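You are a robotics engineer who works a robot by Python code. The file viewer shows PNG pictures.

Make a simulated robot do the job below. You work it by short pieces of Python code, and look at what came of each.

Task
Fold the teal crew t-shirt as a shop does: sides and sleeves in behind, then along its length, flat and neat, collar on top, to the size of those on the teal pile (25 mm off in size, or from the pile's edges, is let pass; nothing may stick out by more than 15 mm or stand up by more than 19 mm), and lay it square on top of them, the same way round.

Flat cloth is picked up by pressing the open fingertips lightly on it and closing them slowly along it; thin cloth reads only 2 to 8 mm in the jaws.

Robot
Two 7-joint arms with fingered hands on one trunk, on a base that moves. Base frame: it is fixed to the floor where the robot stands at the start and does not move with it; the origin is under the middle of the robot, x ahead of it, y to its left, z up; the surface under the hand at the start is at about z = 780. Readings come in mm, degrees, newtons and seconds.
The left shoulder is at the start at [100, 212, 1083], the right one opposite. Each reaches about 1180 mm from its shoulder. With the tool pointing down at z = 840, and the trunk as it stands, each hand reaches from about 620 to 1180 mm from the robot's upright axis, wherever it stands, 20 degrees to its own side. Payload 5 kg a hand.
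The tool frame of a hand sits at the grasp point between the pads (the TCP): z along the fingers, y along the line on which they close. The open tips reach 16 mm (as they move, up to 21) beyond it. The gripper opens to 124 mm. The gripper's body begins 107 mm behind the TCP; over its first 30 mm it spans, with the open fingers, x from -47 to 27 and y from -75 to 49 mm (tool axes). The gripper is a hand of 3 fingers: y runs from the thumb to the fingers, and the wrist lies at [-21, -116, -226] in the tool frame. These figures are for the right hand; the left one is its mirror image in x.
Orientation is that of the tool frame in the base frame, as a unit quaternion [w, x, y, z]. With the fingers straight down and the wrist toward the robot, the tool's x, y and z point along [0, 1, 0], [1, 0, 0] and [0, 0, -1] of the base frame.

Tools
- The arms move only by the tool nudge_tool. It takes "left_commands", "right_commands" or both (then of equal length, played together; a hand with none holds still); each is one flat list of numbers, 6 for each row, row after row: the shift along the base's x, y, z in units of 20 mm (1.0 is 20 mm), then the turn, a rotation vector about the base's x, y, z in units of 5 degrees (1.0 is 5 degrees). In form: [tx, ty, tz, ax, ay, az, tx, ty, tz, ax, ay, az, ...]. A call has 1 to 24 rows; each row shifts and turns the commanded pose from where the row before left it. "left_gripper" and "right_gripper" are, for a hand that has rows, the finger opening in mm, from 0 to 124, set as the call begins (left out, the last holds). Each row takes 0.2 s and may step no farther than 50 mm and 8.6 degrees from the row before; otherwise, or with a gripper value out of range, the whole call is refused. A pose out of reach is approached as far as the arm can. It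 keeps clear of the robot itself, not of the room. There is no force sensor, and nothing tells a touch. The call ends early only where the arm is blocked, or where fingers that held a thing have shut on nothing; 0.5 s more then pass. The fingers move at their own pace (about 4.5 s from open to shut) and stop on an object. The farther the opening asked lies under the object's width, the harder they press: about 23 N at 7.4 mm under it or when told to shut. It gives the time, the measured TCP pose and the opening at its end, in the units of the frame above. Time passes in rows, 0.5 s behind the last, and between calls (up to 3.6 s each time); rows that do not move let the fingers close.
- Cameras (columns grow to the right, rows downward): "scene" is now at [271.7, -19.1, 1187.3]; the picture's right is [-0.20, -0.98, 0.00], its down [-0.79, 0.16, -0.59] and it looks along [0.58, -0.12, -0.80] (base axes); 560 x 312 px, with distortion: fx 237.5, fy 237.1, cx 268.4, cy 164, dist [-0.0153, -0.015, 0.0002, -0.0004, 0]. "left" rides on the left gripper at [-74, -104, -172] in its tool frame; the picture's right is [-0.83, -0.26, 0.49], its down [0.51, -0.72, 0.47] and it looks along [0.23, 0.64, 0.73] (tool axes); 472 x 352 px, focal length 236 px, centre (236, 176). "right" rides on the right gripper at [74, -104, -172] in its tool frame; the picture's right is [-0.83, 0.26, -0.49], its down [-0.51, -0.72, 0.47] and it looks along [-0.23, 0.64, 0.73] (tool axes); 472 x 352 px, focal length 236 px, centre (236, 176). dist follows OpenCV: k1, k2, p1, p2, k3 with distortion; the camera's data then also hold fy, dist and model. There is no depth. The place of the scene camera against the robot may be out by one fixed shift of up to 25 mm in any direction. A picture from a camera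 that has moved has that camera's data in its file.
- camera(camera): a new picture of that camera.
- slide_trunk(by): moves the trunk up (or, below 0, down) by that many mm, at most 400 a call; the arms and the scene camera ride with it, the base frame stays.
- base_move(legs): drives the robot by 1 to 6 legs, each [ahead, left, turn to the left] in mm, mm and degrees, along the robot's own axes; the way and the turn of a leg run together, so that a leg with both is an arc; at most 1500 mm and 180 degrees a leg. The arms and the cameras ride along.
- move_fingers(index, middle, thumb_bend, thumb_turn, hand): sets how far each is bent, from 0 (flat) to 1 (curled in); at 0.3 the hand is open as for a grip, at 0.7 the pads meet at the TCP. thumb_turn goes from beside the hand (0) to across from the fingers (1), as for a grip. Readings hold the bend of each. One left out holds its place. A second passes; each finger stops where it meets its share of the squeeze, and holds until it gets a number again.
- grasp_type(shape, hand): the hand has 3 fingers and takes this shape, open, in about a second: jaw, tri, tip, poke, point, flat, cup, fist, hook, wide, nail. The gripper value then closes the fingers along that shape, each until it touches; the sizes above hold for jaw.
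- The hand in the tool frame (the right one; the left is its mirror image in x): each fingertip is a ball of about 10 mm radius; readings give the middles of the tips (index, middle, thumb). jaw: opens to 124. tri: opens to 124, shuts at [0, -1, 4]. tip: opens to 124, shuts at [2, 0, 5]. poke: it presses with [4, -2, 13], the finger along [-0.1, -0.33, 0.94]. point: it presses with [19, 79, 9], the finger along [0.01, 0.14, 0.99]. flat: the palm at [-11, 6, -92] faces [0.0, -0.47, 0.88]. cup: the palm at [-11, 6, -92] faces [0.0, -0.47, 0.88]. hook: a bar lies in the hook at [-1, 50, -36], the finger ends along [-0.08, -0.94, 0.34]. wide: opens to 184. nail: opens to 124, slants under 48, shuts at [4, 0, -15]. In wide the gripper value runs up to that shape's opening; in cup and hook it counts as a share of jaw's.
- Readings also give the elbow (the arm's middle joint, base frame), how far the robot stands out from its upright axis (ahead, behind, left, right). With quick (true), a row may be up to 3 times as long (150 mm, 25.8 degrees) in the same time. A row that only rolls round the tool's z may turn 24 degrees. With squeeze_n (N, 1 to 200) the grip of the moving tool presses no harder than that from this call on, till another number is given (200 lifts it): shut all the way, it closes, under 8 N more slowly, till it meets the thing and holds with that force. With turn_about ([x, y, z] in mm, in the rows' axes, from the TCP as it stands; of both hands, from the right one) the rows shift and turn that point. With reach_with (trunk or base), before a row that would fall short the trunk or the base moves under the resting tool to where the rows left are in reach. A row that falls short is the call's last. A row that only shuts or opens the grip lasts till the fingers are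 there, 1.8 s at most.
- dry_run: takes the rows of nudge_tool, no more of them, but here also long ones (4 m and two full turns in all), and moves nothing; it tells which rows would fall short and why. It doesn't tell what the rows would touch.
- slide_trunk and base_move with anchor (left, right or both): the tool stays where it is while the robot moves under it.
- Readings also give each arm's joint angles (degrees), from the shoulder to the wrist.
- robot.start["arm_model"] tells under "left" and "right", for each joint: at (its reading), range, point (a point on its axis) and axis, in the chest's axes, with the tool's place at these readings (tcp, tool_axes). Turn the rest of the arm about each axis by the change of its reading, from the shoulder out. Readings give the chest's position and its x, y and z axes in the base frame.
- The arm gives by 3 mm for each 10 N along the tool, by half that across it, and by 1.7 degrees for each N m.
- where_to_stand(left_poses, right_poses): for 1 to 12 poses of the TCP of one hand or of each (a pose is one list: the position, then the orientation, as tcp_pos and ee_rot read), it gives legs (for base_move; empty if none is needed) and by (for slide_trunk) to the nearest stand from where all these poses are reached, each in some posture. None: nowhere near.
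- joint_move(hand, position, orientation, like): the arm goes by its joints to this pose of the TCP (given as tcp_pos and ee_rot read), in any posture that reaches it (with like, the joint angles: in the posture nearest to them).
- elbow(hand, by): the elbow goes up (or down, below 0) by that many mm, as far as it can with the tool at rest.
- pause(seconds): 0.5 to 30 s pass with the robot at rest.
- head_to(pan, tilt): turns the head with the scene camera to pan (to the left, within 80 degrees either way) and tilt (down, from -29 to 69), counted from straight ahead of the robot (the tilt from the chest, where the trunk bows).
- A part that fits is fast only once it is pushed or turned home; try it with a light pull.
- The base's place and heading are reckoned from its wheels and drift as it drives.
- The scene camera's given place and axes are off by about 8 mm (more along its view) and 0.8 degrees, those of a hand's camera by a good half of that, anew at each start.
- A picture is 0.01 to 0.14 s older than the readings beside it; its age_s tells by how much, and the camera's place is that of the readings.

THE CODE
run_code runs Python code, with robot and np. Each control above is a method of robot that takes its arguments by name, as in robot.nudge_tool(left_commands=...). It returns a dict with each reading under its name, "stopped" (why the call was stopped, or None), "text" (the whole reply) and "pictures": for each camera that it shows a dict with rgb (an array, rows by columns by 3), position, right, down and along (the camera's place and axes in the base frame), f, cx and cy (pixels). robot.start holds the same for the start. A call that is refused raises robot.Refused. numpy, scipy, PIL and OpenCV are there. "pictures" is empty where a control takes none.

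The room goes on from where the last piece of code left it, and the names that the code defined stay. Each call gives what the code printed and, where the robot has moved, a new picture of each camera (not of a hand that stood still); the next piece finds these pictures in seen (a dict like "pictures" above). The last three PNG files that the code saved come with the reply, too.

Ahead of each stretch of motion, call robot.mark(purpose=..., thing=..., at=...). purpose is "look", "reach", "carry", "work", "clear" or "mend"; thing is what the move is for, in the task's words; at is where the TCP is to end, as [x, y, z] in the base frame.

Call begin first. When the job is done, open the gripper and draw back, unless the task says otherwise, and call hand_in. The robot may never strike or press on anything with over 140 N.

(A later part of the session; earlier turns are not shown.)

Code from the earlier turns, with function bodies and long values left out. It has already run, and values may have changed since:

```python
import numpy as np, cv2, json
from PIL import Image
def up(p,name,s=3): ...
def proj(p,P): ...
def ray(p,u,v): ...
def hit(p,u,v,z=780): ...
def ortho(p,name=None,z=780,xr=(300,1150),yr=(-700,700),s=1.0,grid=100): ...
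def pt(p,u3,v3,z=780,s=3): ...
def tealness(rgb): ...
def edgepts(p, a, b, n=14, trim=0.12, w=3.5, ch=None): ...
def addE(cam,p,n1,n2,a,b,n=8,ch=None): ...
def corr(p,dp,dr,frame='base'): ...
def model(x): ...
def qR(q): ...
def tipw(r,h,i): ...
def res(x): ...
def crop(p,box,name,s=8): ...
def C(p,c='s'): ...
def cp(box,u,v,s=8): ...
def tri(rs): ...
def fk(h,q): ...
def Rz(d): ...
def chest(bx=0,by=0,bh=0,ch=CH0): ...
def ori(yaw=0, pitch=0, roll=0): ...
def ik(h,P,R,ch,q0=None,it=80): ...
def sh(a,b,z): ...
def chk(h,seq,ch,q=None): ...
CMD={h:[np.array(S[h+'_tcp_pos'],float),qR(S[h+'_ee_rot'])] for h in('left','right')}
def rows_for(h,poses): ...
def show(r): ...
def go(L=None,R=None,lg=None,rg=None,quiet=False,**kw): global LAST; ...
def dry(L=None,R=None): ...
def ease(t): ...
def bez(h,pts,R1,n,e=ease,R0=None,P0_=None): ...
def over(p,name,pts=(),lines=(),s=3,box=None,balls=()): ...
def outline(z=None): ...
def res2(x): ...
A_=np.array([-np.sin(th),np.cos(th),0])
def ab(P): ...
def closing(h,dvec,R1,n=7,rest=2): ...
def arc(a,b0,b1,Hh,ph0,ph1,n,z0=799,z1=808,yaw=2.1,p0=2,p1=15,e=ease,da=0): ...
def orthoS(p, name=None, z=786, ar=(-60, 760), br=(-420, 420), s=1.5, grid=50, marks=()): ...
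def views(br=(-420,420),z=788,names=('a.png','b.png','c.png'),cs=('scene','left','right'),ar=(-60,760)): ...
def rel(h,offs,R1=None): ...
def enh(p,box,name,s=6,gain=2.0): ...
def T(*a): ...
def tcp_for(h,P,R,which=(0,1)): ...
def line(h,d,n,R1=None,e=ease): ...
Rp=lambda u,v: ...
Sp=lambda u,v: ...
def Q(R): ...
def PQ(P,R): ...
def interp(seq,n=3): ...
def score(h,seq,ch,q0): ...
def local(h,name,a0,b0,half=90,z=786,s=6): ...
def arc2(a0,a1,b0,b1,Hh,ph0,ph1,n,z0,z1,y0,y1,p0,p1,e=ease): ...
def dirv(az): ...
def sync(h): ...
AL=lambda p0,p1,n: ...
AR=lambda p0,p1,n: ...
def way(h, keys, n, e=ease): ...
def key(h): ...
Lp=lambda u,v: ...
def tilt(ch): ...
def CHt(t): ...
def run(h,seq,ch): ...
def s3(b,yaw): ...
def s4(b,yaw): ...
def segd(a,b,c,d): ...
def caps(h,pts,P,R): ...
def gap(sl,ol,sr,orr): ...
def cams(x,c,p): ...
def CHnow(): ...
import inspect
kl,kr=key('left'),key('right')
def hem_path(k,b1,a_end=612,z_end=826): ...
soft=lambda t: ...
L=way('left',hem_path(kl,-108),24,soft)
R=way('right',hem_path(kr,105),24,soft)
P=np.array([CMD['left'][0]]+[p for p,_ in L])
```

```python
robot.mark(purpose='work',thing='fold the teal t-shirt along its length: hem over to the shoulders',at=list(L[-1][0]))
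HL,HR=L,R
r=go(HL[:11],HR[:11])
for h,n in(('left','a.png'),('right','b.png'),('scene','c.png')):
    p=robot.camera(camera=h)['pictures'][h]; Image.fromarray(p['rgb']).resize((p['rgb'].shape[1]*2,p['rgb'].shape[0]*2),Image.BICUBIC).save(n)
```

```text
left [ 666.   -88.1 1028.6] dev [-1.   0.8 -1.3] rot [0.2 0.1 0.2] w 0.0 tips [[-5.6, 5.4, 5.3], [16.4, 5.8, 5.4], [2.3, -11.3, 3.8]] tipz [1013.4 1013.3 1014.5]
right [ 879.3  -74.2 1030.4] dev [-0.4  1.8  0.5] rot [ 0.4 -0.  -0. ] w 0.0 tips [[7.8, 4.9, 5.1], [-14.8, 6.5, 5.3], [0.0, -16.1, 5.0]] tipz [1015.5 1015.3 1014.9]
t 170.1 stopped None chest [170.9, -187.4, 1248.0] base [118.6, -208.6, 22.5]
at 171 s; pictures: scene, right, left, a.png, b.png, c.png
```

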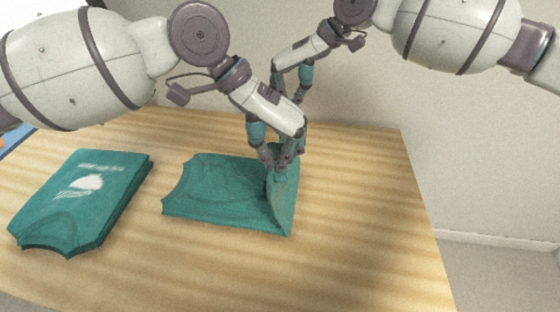

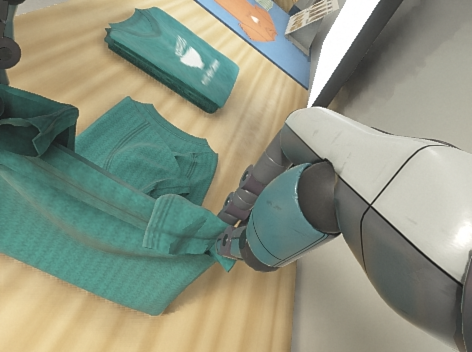

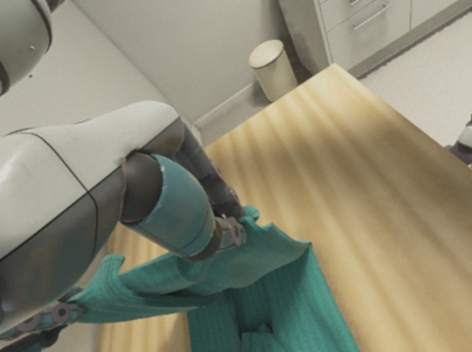

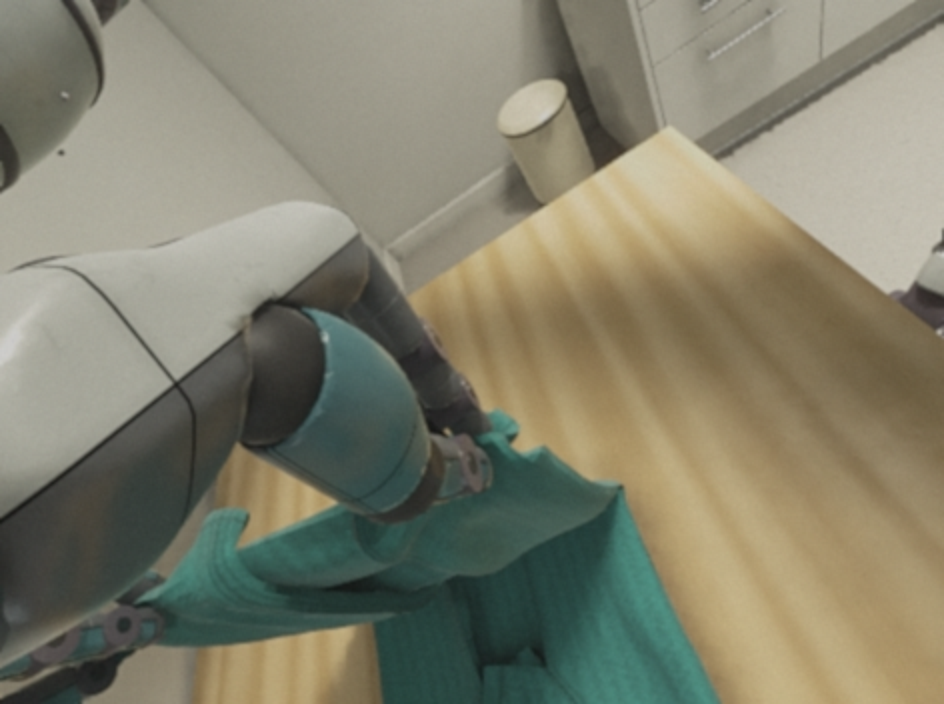

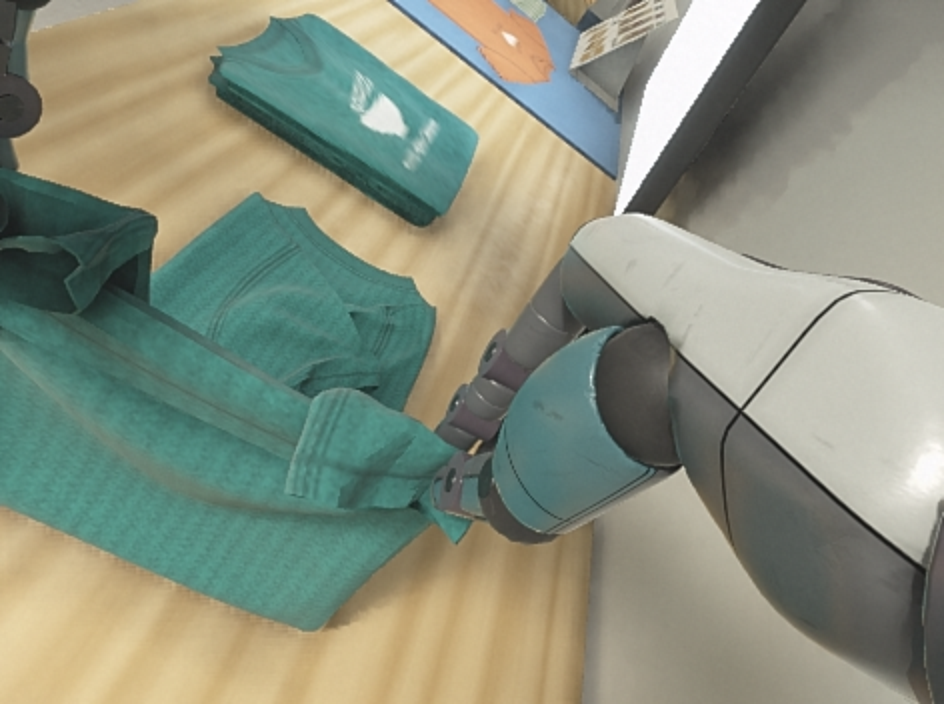

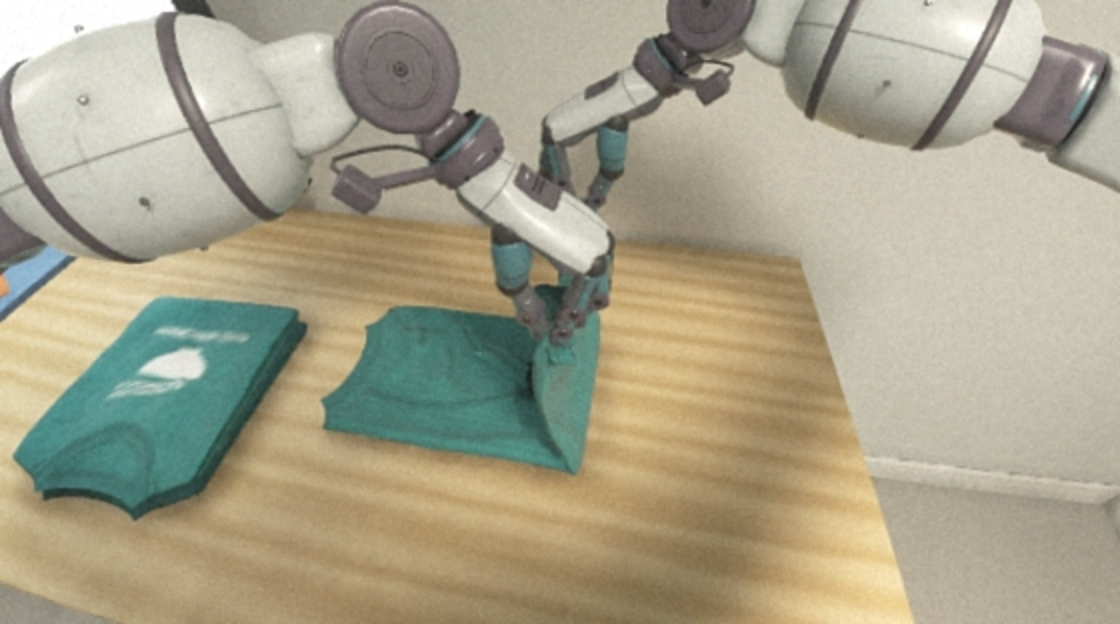

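```python
V=views(br=(-250,250),ar=(200,760),z=787)
```

```text
at 171 s; pictures: a.png, b.png, c.png
```

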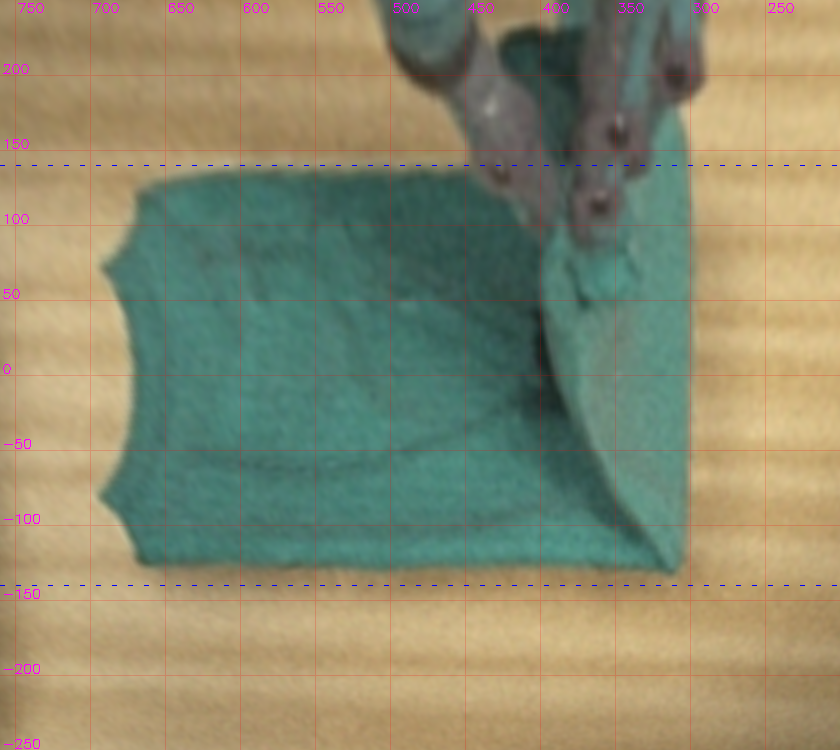

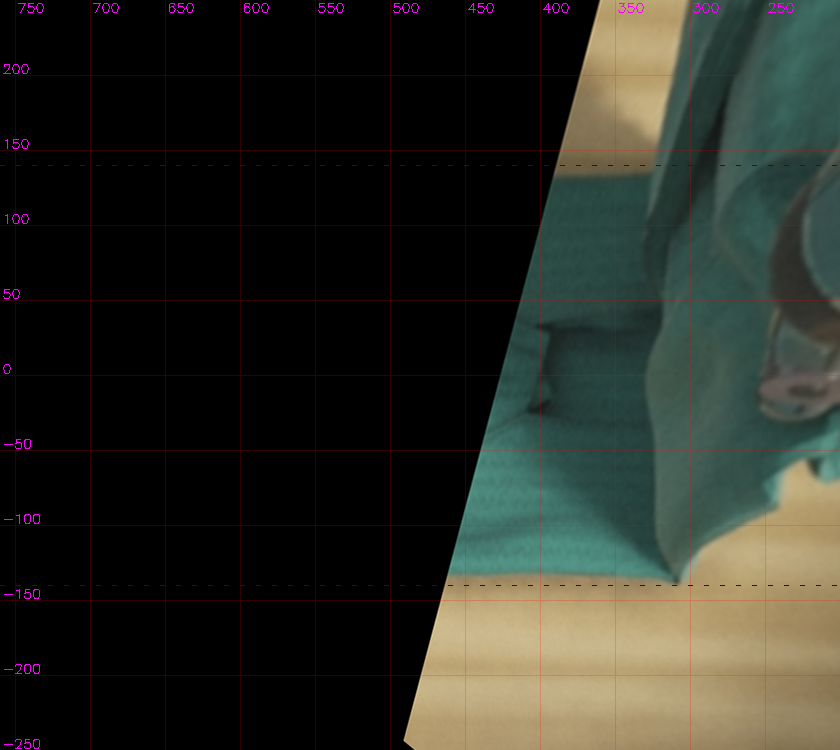

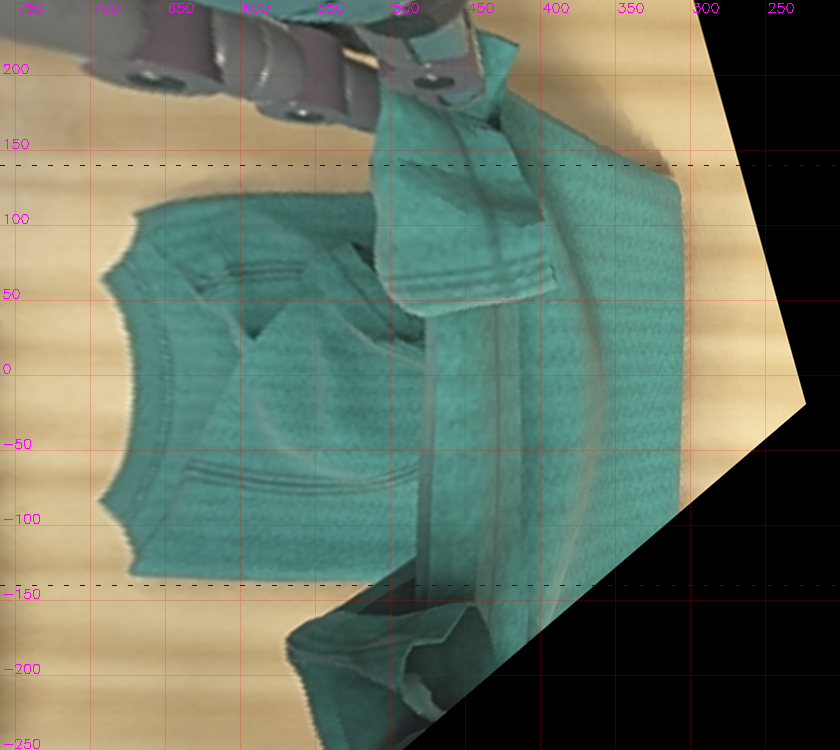

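```python
def hem2(h,b1,da):
    k=key(h); prof=[(0.16,398,1032),(0.32,443,1003),(0.68,545,902),(1,620,828)]
    return [k]+[(u,a+da,k[2]+(b1-k[2])*u,z,k[4],k[5]) for u,a,z in prof]
L=way('left',hem2('left',-109,-2),16,soft); R=way('right',hem2('right',104,2),16,soft)
P=np.array([CMD['left'][0]]+[p for p,_ in L]); print(np.linalg.norm(np.diff(P,axis=0),axis=1).round())
assert 'every row' in dry(L,R)
r=go(L,R)
V=views(br=(-250,250),ar=(200,760),z=792)
```

```text
[11. 14. 17. 19. 24. 27. 30. 33. 33. 31. 27. 24. 21. 18. 14. 10.]
left [657.1 182.2 827.1] dev [-0.6  0.1 -0.9] rot [0.4 0.2 0.2] w 0.0 tips [[-5.6, 5.4, 5.3], [16.4, 5.8, 5.4], [2.3, -11.3, 3.8]] tipz [811.9 811.8 813.1]
right [870.1 193.5 828.3] dev [-0.3 -0.5  0.3] rot [ 0.4 -0.  -0. ] w 0.0 tips [[7.8, 4.9, 5.1], [-14.8, 6.5, 5.3], [0.0, -16.1, 5.0]] tipz [813.4 813.2 812.8]
t 175.1 stopped None chest [170.8, -187.8, 1248.6] base [118.6, -208.7, 22.5]
at 175 s; pictures: scene, right, left, a.png, b.png, c.png
```

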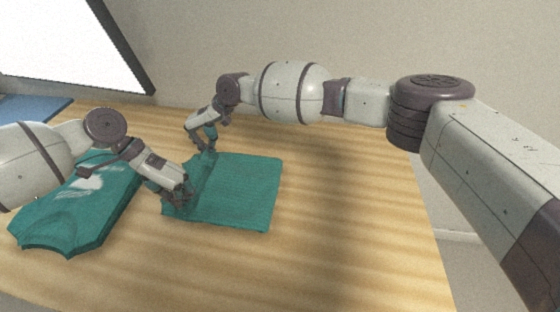

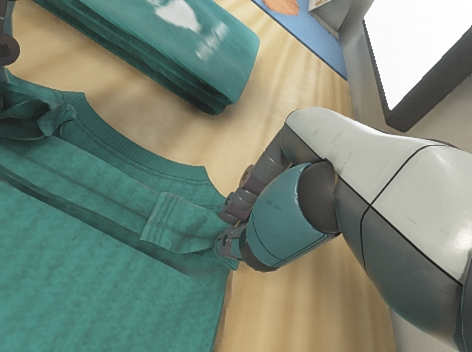

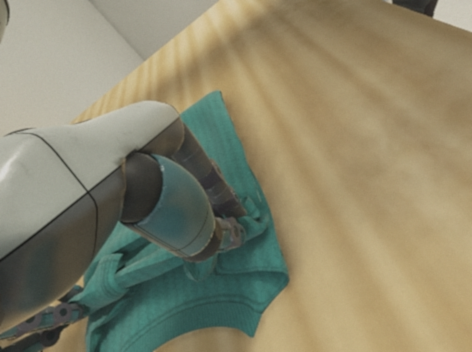

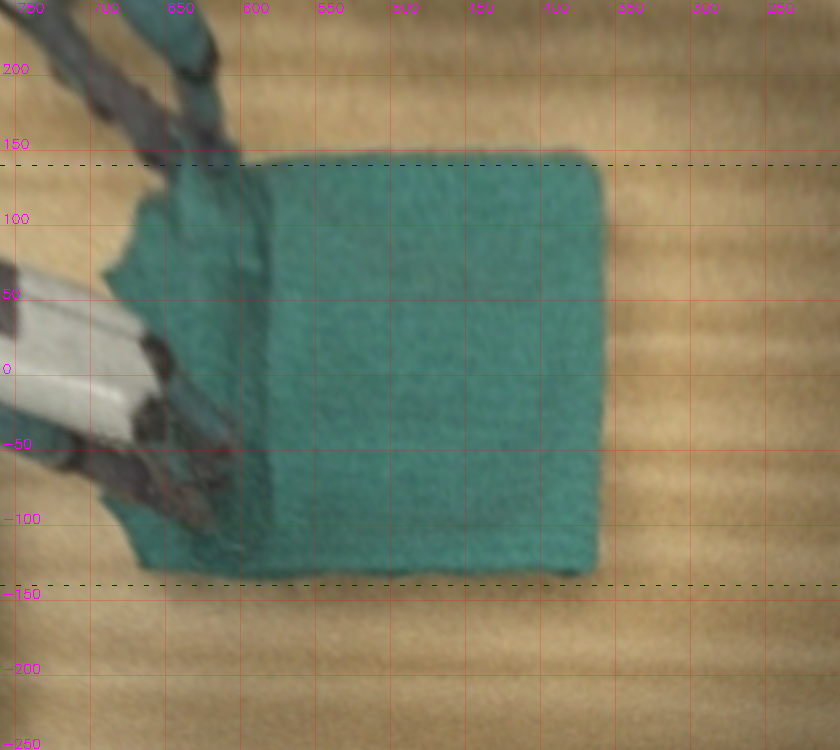

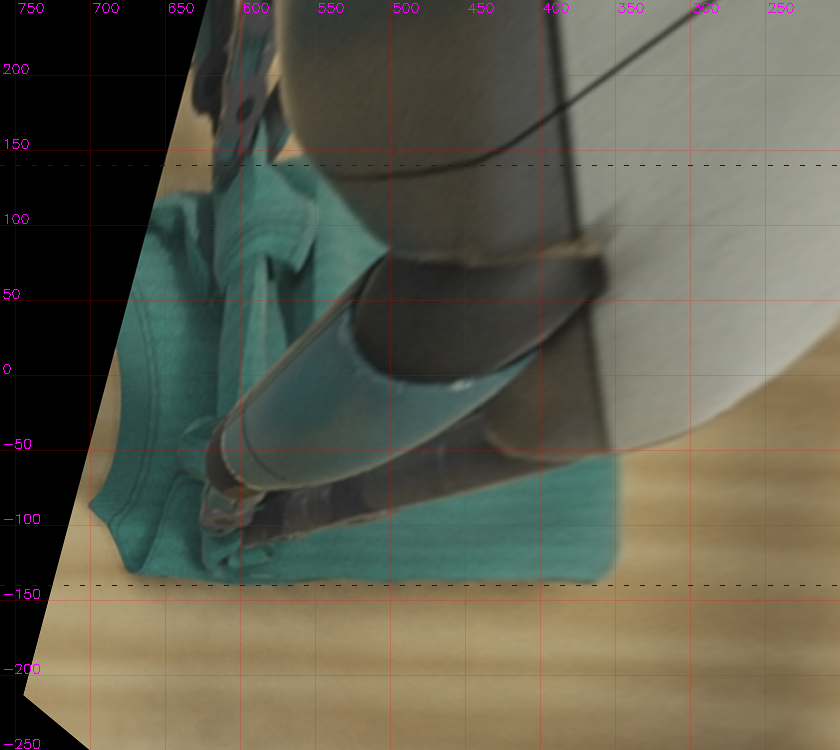

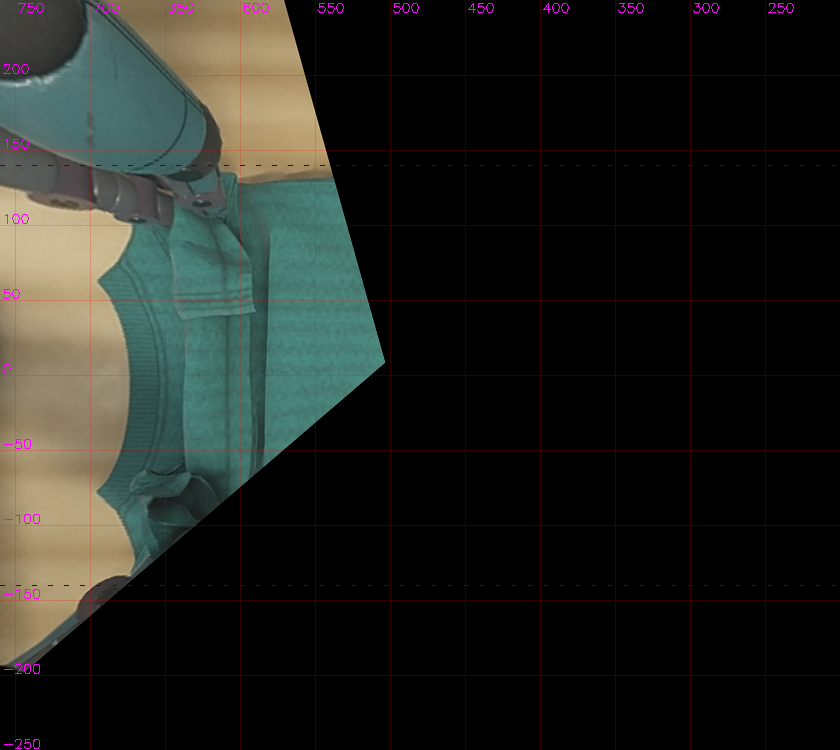

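```python
robot.mark(purpose='work',thing='smooth the hem of the teal t-shirt flat as the hands let go',at=list(sh(722,-109,870)))
offs=[(0,0,-2),(1,0,-5),(4,0,-7),(9,0,-7),(18,0,-7),(30,0,-7),(43,0,-7),(56,0,-7.5),(69,0,-8),(81,0,-8),(91,0,-5),(98,0,6),(101,0,24),(101,0,42)]
def sweep(h,p1):
    k=key(h); out=[]
    for i,(da,db,dz) in enumerate(offs):
        out.append((sh(k[1]+da,k[2]+db,k[3]+dz),ori(k[4],k[5]+(p1-k[5])*min(1,(i+1)/6))))
    return out
L=sweep('left',-4); R=sweep('right',7)
assert 'every row' in dry(L,R)
r=go(L,R,lg=32,rg=32)
V=views(br=(-250,250),ar=(280,800),z=795)
```

```text
left [653.1 282.5 868.5] dev [-0.8 -0.6 -1.5] rot [0.2 0.2 0.2] w 33.1 tips [[-7.8, 26.0, 5.3], [15.7, 26.5, 5.1], [0.3, -26.5, 4.4]] tipz [851.3 851.4 856.1]
right [865.9 294.6 869.7] dev [-0.7 -0.3 -0.3] rot [-0.1 -0.   0.1] w 33.3 tips [[8.8, 25.6, 4.5], [-15.2, 26.0, 5.0], [0.0, -26.8, 3.4]] tipz [858.3 857.9 853.1]
t 178.6 stopped None chest [170.8, -187.8, 1248.3] base [118.5, -208.8, 22.5]
at 179 s; pictures: scene, right, left, a.png, b.png, c.png
```

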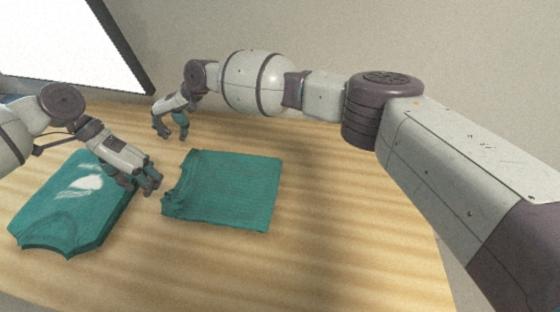

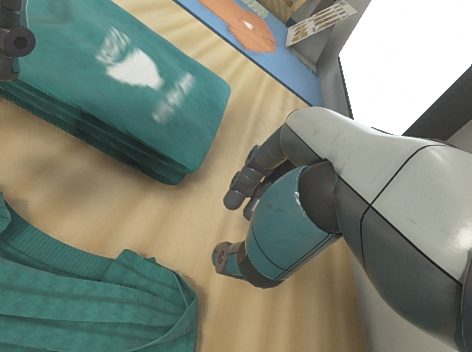

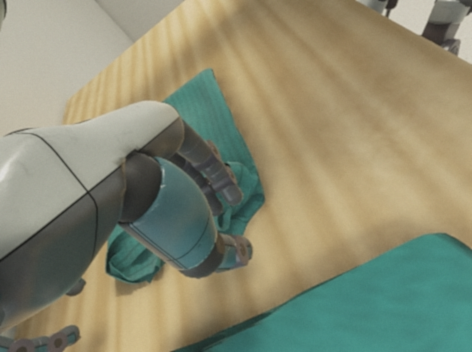

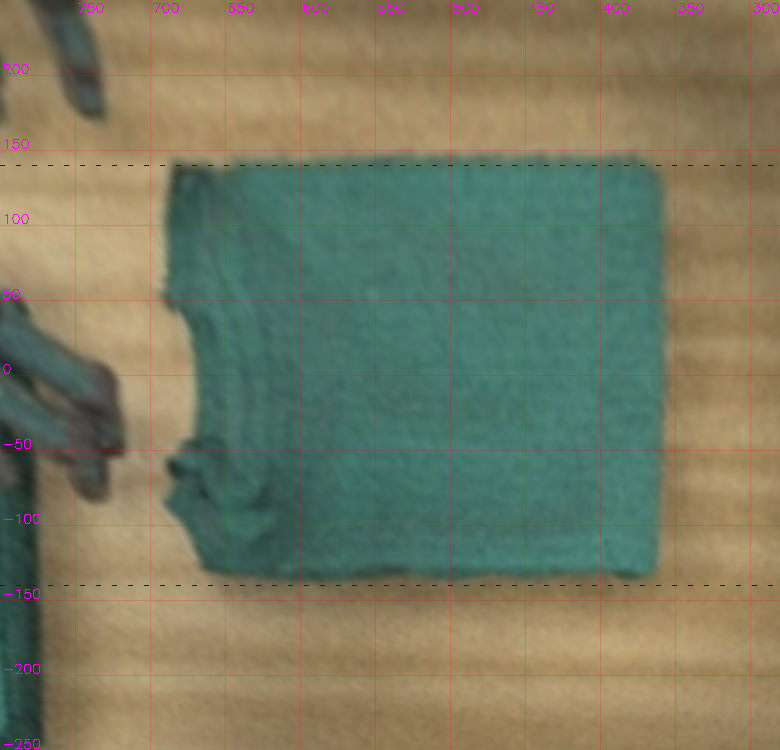

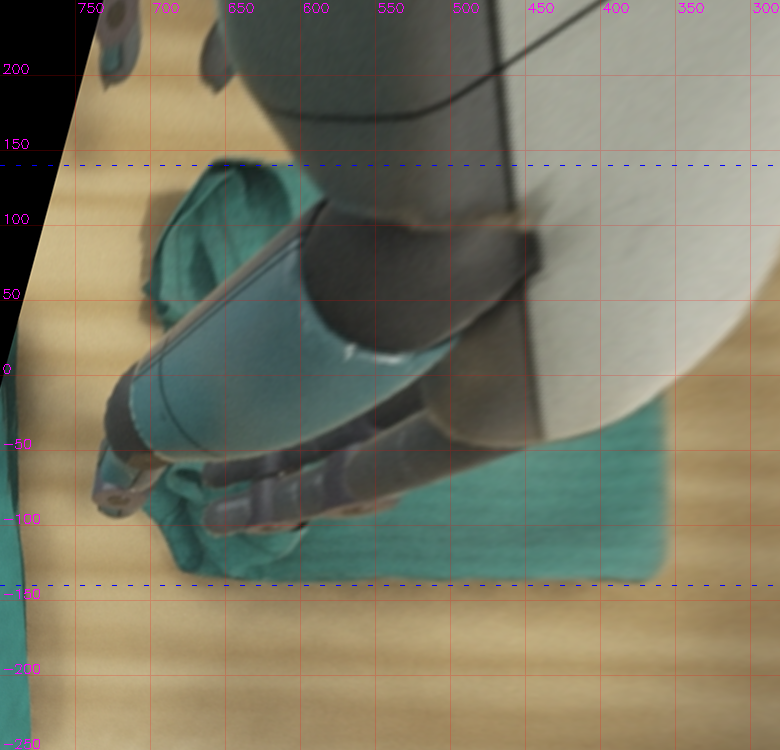

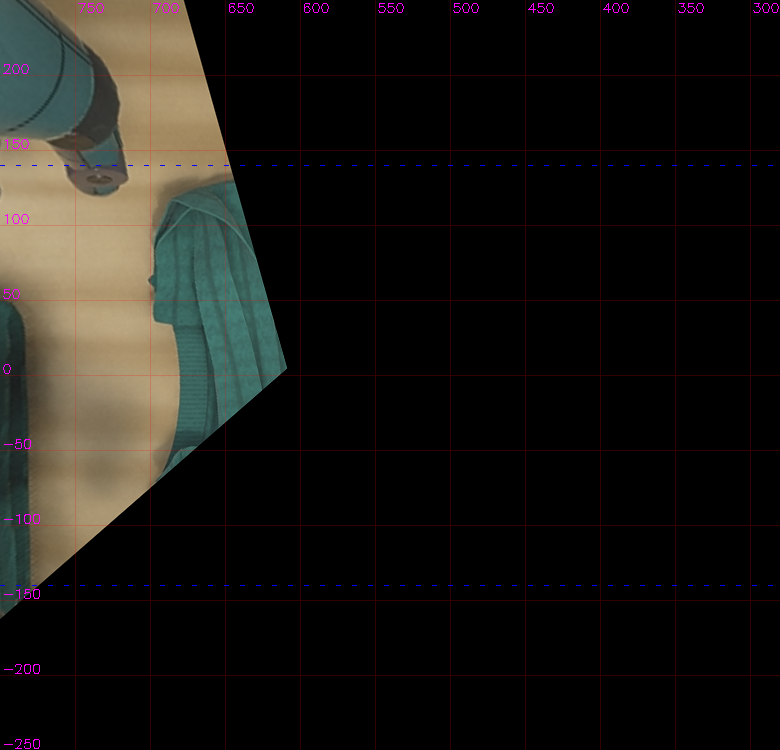

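```python
enh(V['scene'],(140,135,300,245),'a.png',7,1.6)
enh(V['left'],(90,130,290,300),'b.png',6,1.6)
enh(V['right'],(0,170,230,352),'c.png',5,1.6)
```

```text
at 179 s; pictures: a.png, b.png, c.png
```

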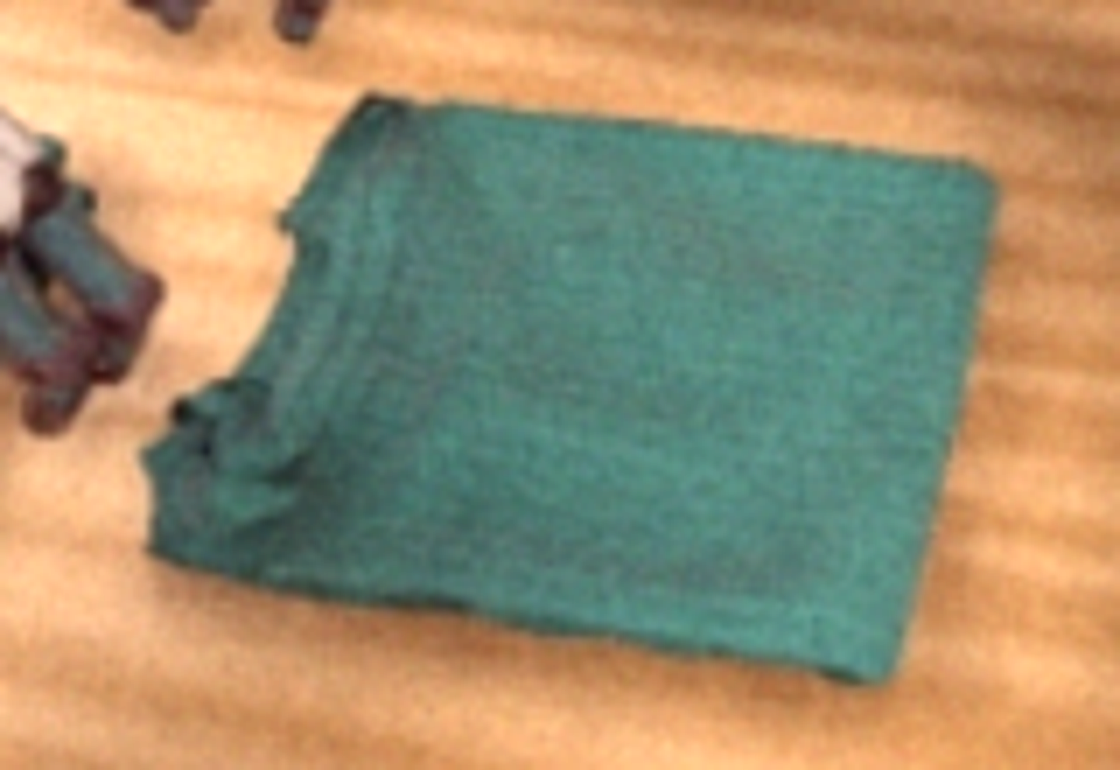

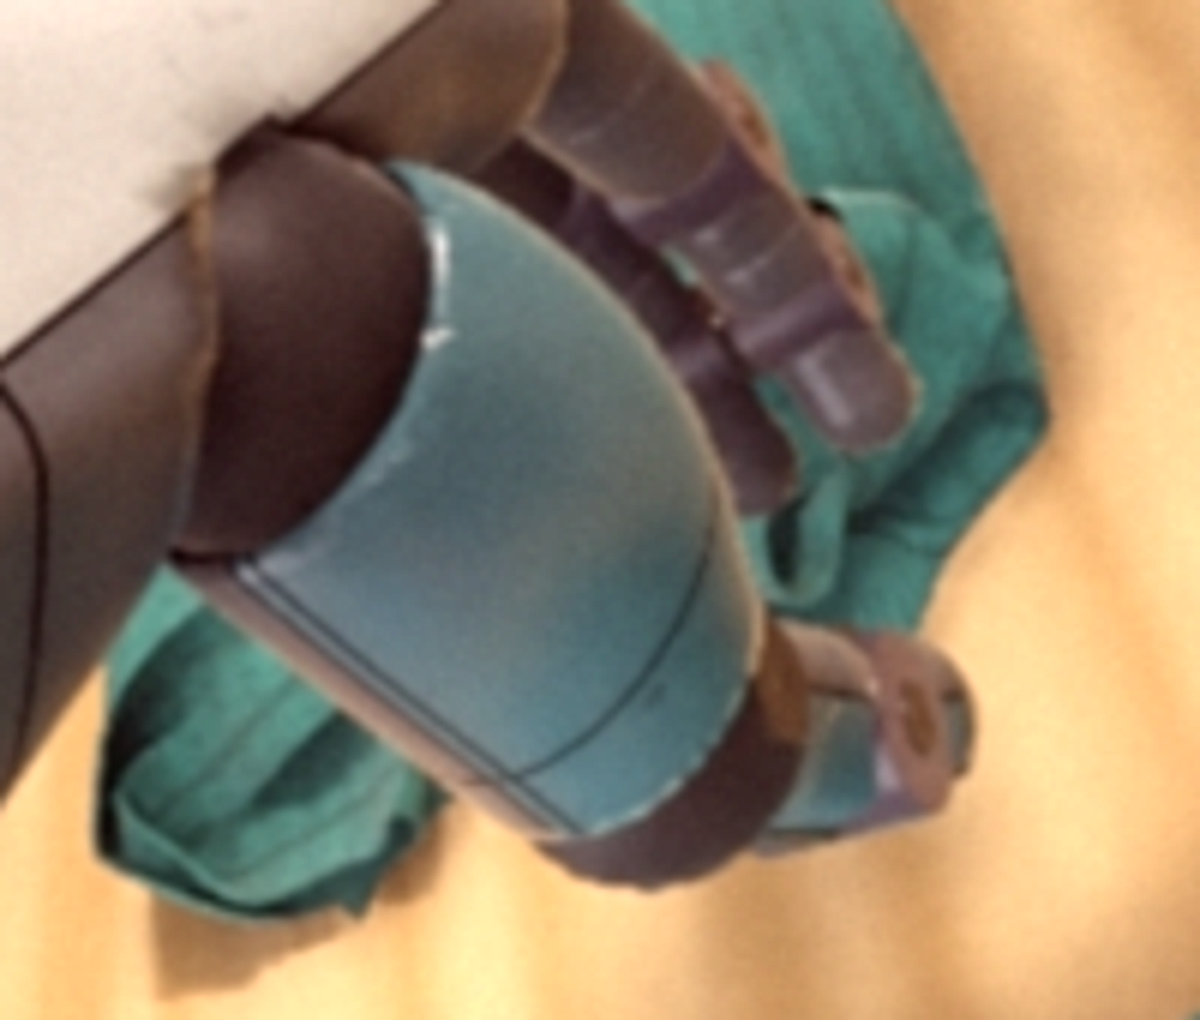

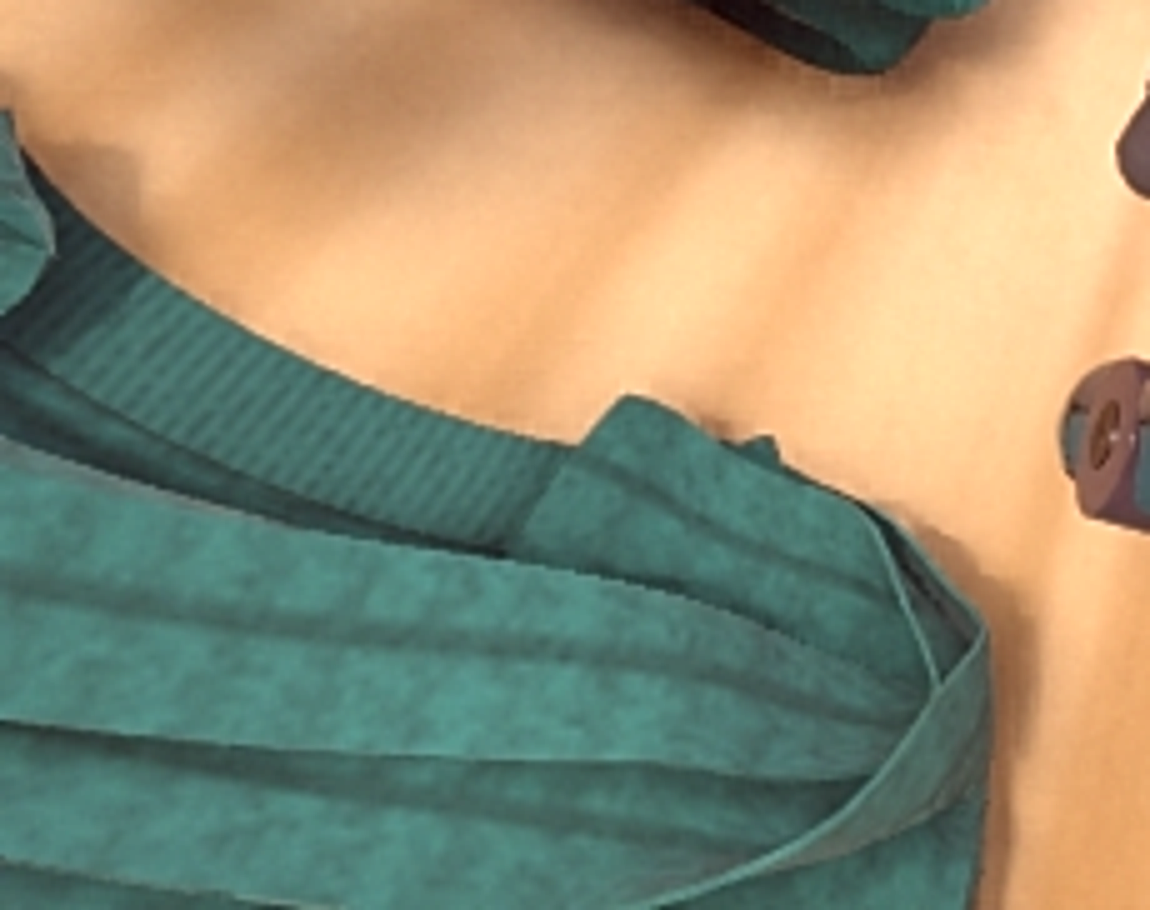

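```python
robot.mark(purpose='reach',thing='the folded teal t-shirt (bunched hem corner, then the fold)',at=list(sh(600,-112,880)))
L=bez('left',[sh(690,-110,885),sh(600,-112,880)],ori(-87.9,0),7)
R=bez('right',[sh(670,100,885),sh(580,95,880)],ori(92.1,0),7)
assert 'every row' in dry(L,R)
r=go(L,R)
V=views(br=(-250,250),ar=(280,800),z=800)
enh(V['left'],(150,190,350,352),'a.png',6,1.5)
enh(V['right'],(0,90,250,290),'b.png',5,1.5)
orthoS(V['left'],'c.png',z=803,ar=(560,720),br=(-160,20),s=6,grid=20);
```

```text
left [655.2 164.4 878.6] dev [-0.1  0.4 -1.4] rot [0.5 0.1 0.3] w 33.1 tips [[-7.8, 26.0, 5.3], [15.7, 26.5, 5.1], [0.3, -26.5, 4.4]] tipz [863.1 863.3 864.4]
right [862.8 151.3 879.9] dev [-0.1 -0.4 -0.1] rot [ 0.2  0.2 -0.3] w 33.3 tips [[8.8, 25.6, 4.5], [-15.2, 26.0, 5.0], [0.0, -26.8, 3.4]] tipz [865.5 864.9 866.4]
t 180.6 stopped None chest [171.0, -187.4, 1247.9] base [118.6, -208.7, 22.5]
at 181 s; pictures: scene, right, left, a.png, b.png, c.png
```

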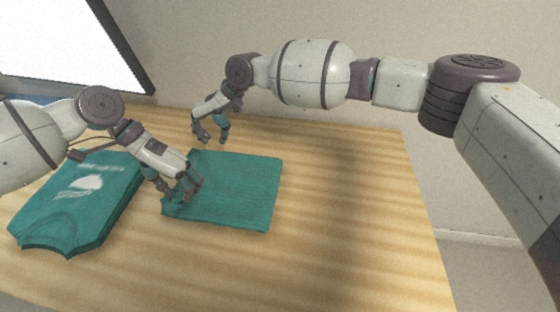

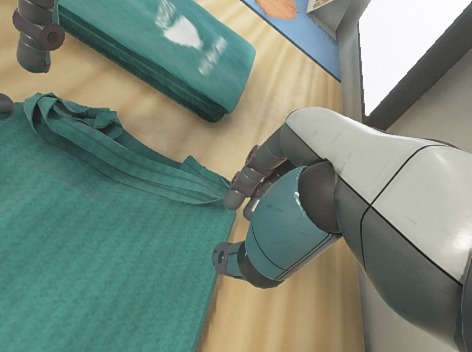

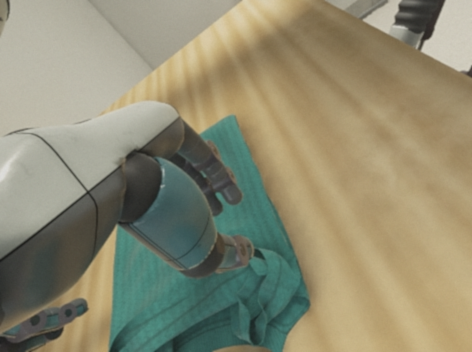

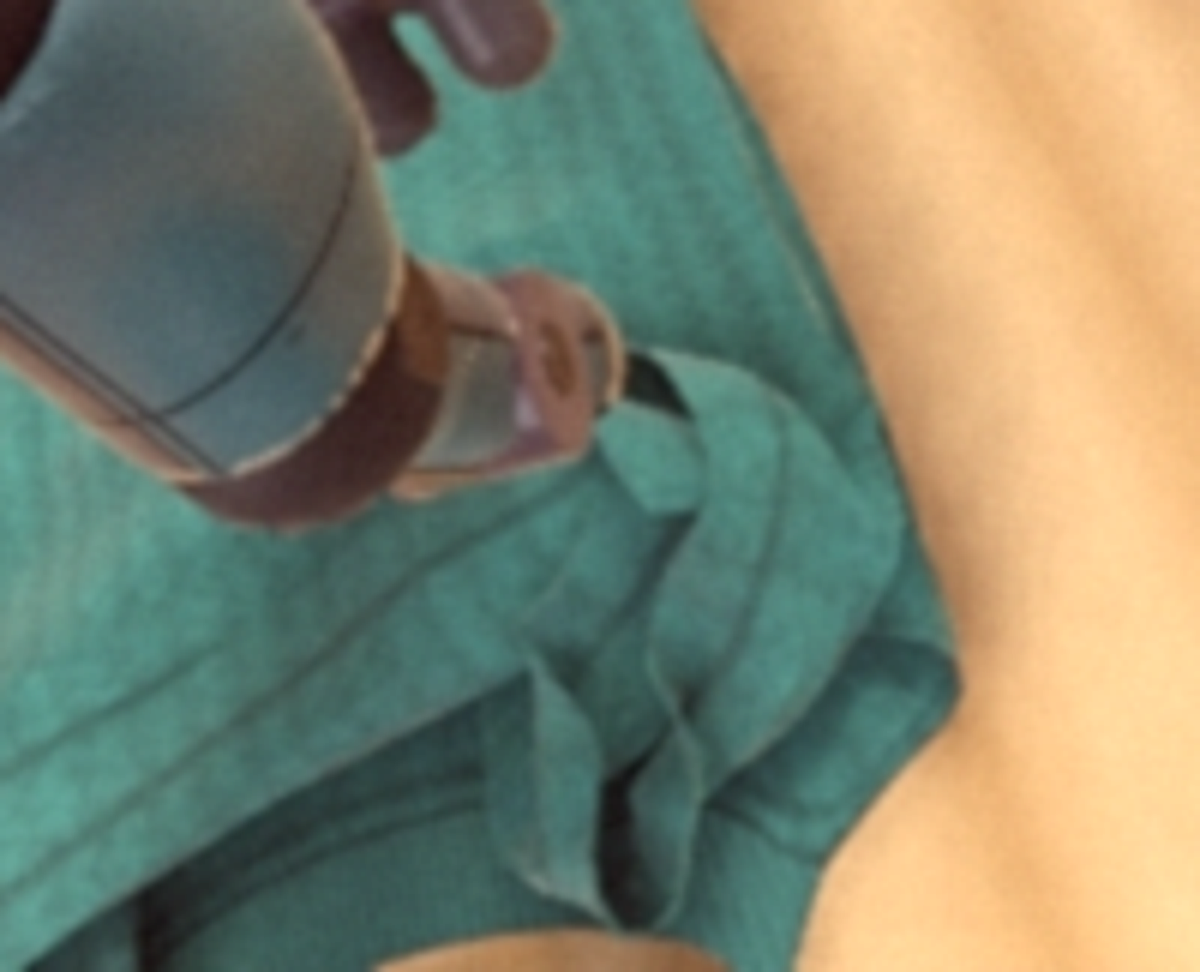

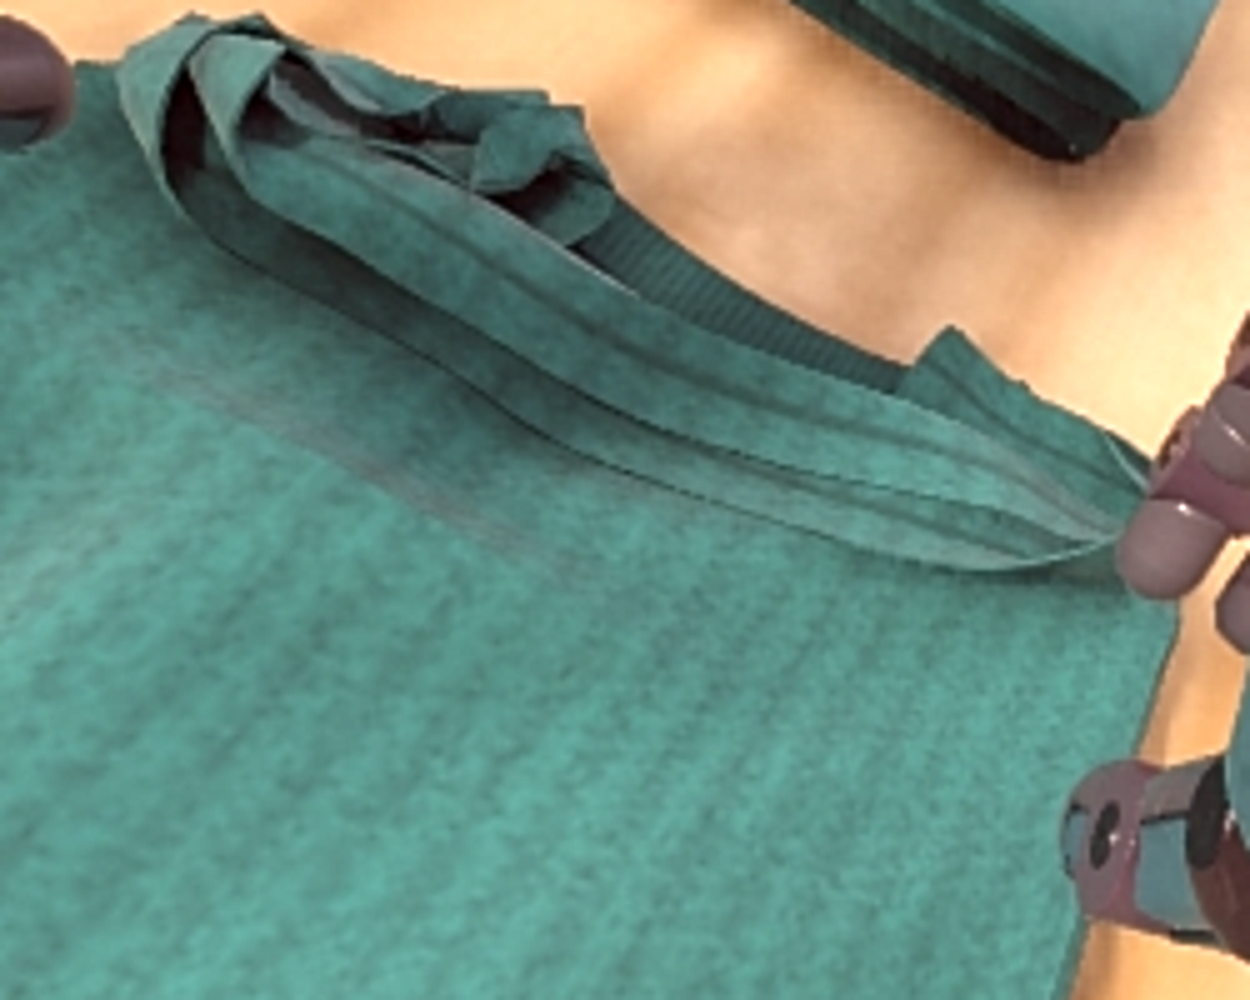

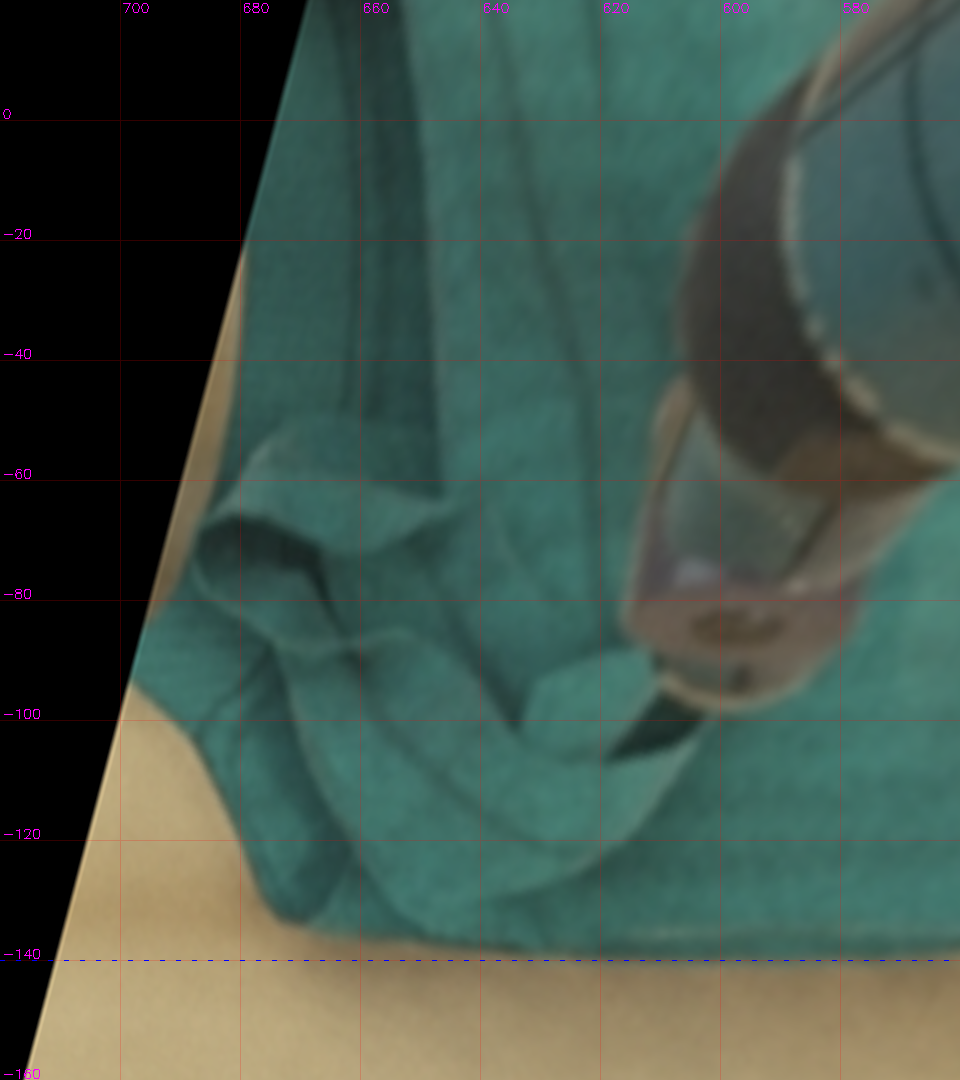

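```python
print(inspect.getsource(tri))
def l6(u,v): return (150+(u+.5)/6-.5,190+(v+.5)/6-.5)
def r5(u,v): return ((u+.5)/5-.5,90+(v+.5)/5-.5)
# epipolar lines of some left-camera points in the right picture
im=Image.fromarray(V['right']['rgb']).crop((0,80,140,170)).resize((1260,810),Image.BICUBIC); im=np.array(im)
im=np.clip((im.astype(float)-70)*1.6+90,0,255).astype(np.uint8)
pts={'A':(632,350),'B':(690,412),'C':(600,420),'D':(655,515),'E':(650,650),'F':(528,650),'G':(620,925),'H':(900,520),'I':(780,395),'N':(960,680)}
cols=[(255,0,0),(255,255,0),(0,0,255),(255,0,255),(255,128,0),(255,255,255),(0,0,0),(0,255,255),(128,0,255),(255,128,128)]
for (k,p),c in zip(pts.items(),cols):
    for z in range(785,850,10):
        P=hit(V['left'],l6(*p),z); uv=proj(V['right'],np.array([P]))[0]
        q=(int((uv[0]+.5)*9),int((uv[1]-80+.5)*9)); cv2.circle(im,q,3,c,-1)
        if z in(785,845): cv2.putText(im,k+str(z),(q[0]+4,q[1]),0,0.45,c,1)
    print(k,[np.round(ab(hit(V['left'],l6(*p),z))) for z in(795,815,835)])
Image.fromarray(im).save('a.png')
```

```text
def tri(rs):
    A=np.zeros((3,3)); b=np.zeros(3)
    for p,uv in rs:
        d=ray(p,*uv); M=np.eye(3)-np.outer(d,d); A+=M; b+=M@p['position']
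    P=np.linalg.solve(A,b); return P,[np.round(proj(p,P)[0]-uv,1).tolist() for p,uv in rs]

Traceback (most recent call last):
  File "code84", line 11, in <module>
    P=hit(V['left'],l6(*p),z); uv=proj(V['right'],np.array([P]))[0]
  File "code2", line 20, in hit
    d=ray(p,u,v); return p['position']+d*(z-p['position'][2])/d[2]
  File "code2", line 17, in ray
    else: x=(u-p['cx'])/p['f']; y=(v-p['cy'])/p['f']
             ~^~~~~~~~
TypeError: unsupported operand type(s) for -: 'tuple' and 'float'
at 181 s; pictures: none, as the robot has not moved
```

```python
for (k,p),c in zip(pts.items(),cols):
    for z in range(785,850,10):
        P=hit(V['left'],*l6(*p),z); uv=proj(V['right'],np.array([P]))[0]
        q=(int((uv[0]+.5)*9),int((uv[1]-80+.5)*9)); cv2.circle(im,q,3,c,-1)
        if z in(785,845): cv2.putText(im,k+str(z),(q[0]+4,q[1]),0,0.45,c,1)
    print(k,[np.round(ab(hit(V['left'],*l6(*p),z))) for z in(795,815,835)])
Image.fromarray(im).save('a.png')
```

```text
A [array([599., -97.]), array([ 608., -104.]), array([ 616., -111.])]
B [array([ 615., -104.]), array([ 622., -111.]), array([ 629., -117.])]
C [array([609., -87.]), array([616., -94.]), array([ 624., -102.])]
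D [array([629., -91.]), array([635., -99.]), array([ 641., -106.])]
E [array([650., -83.]), array([654., -91.]), array([658., -99.])]
F [array([641., -60.]), array([646., -70.]), array([651., -80.])]
G [array([685., -64.]), array([687., -74.]), array([688., -83.])]
H [array([ 646., -133.]), array([ 651., -137.]), array([ 656., -142.])]
I [array([ 619., -122.]), array([ 626., -127.]), array([ 633., -132.])]
N [array([ 671., -132.]), array([ 674., -136.]), array([ 676., -141.])]
at 181 s; pictures: a.png
```

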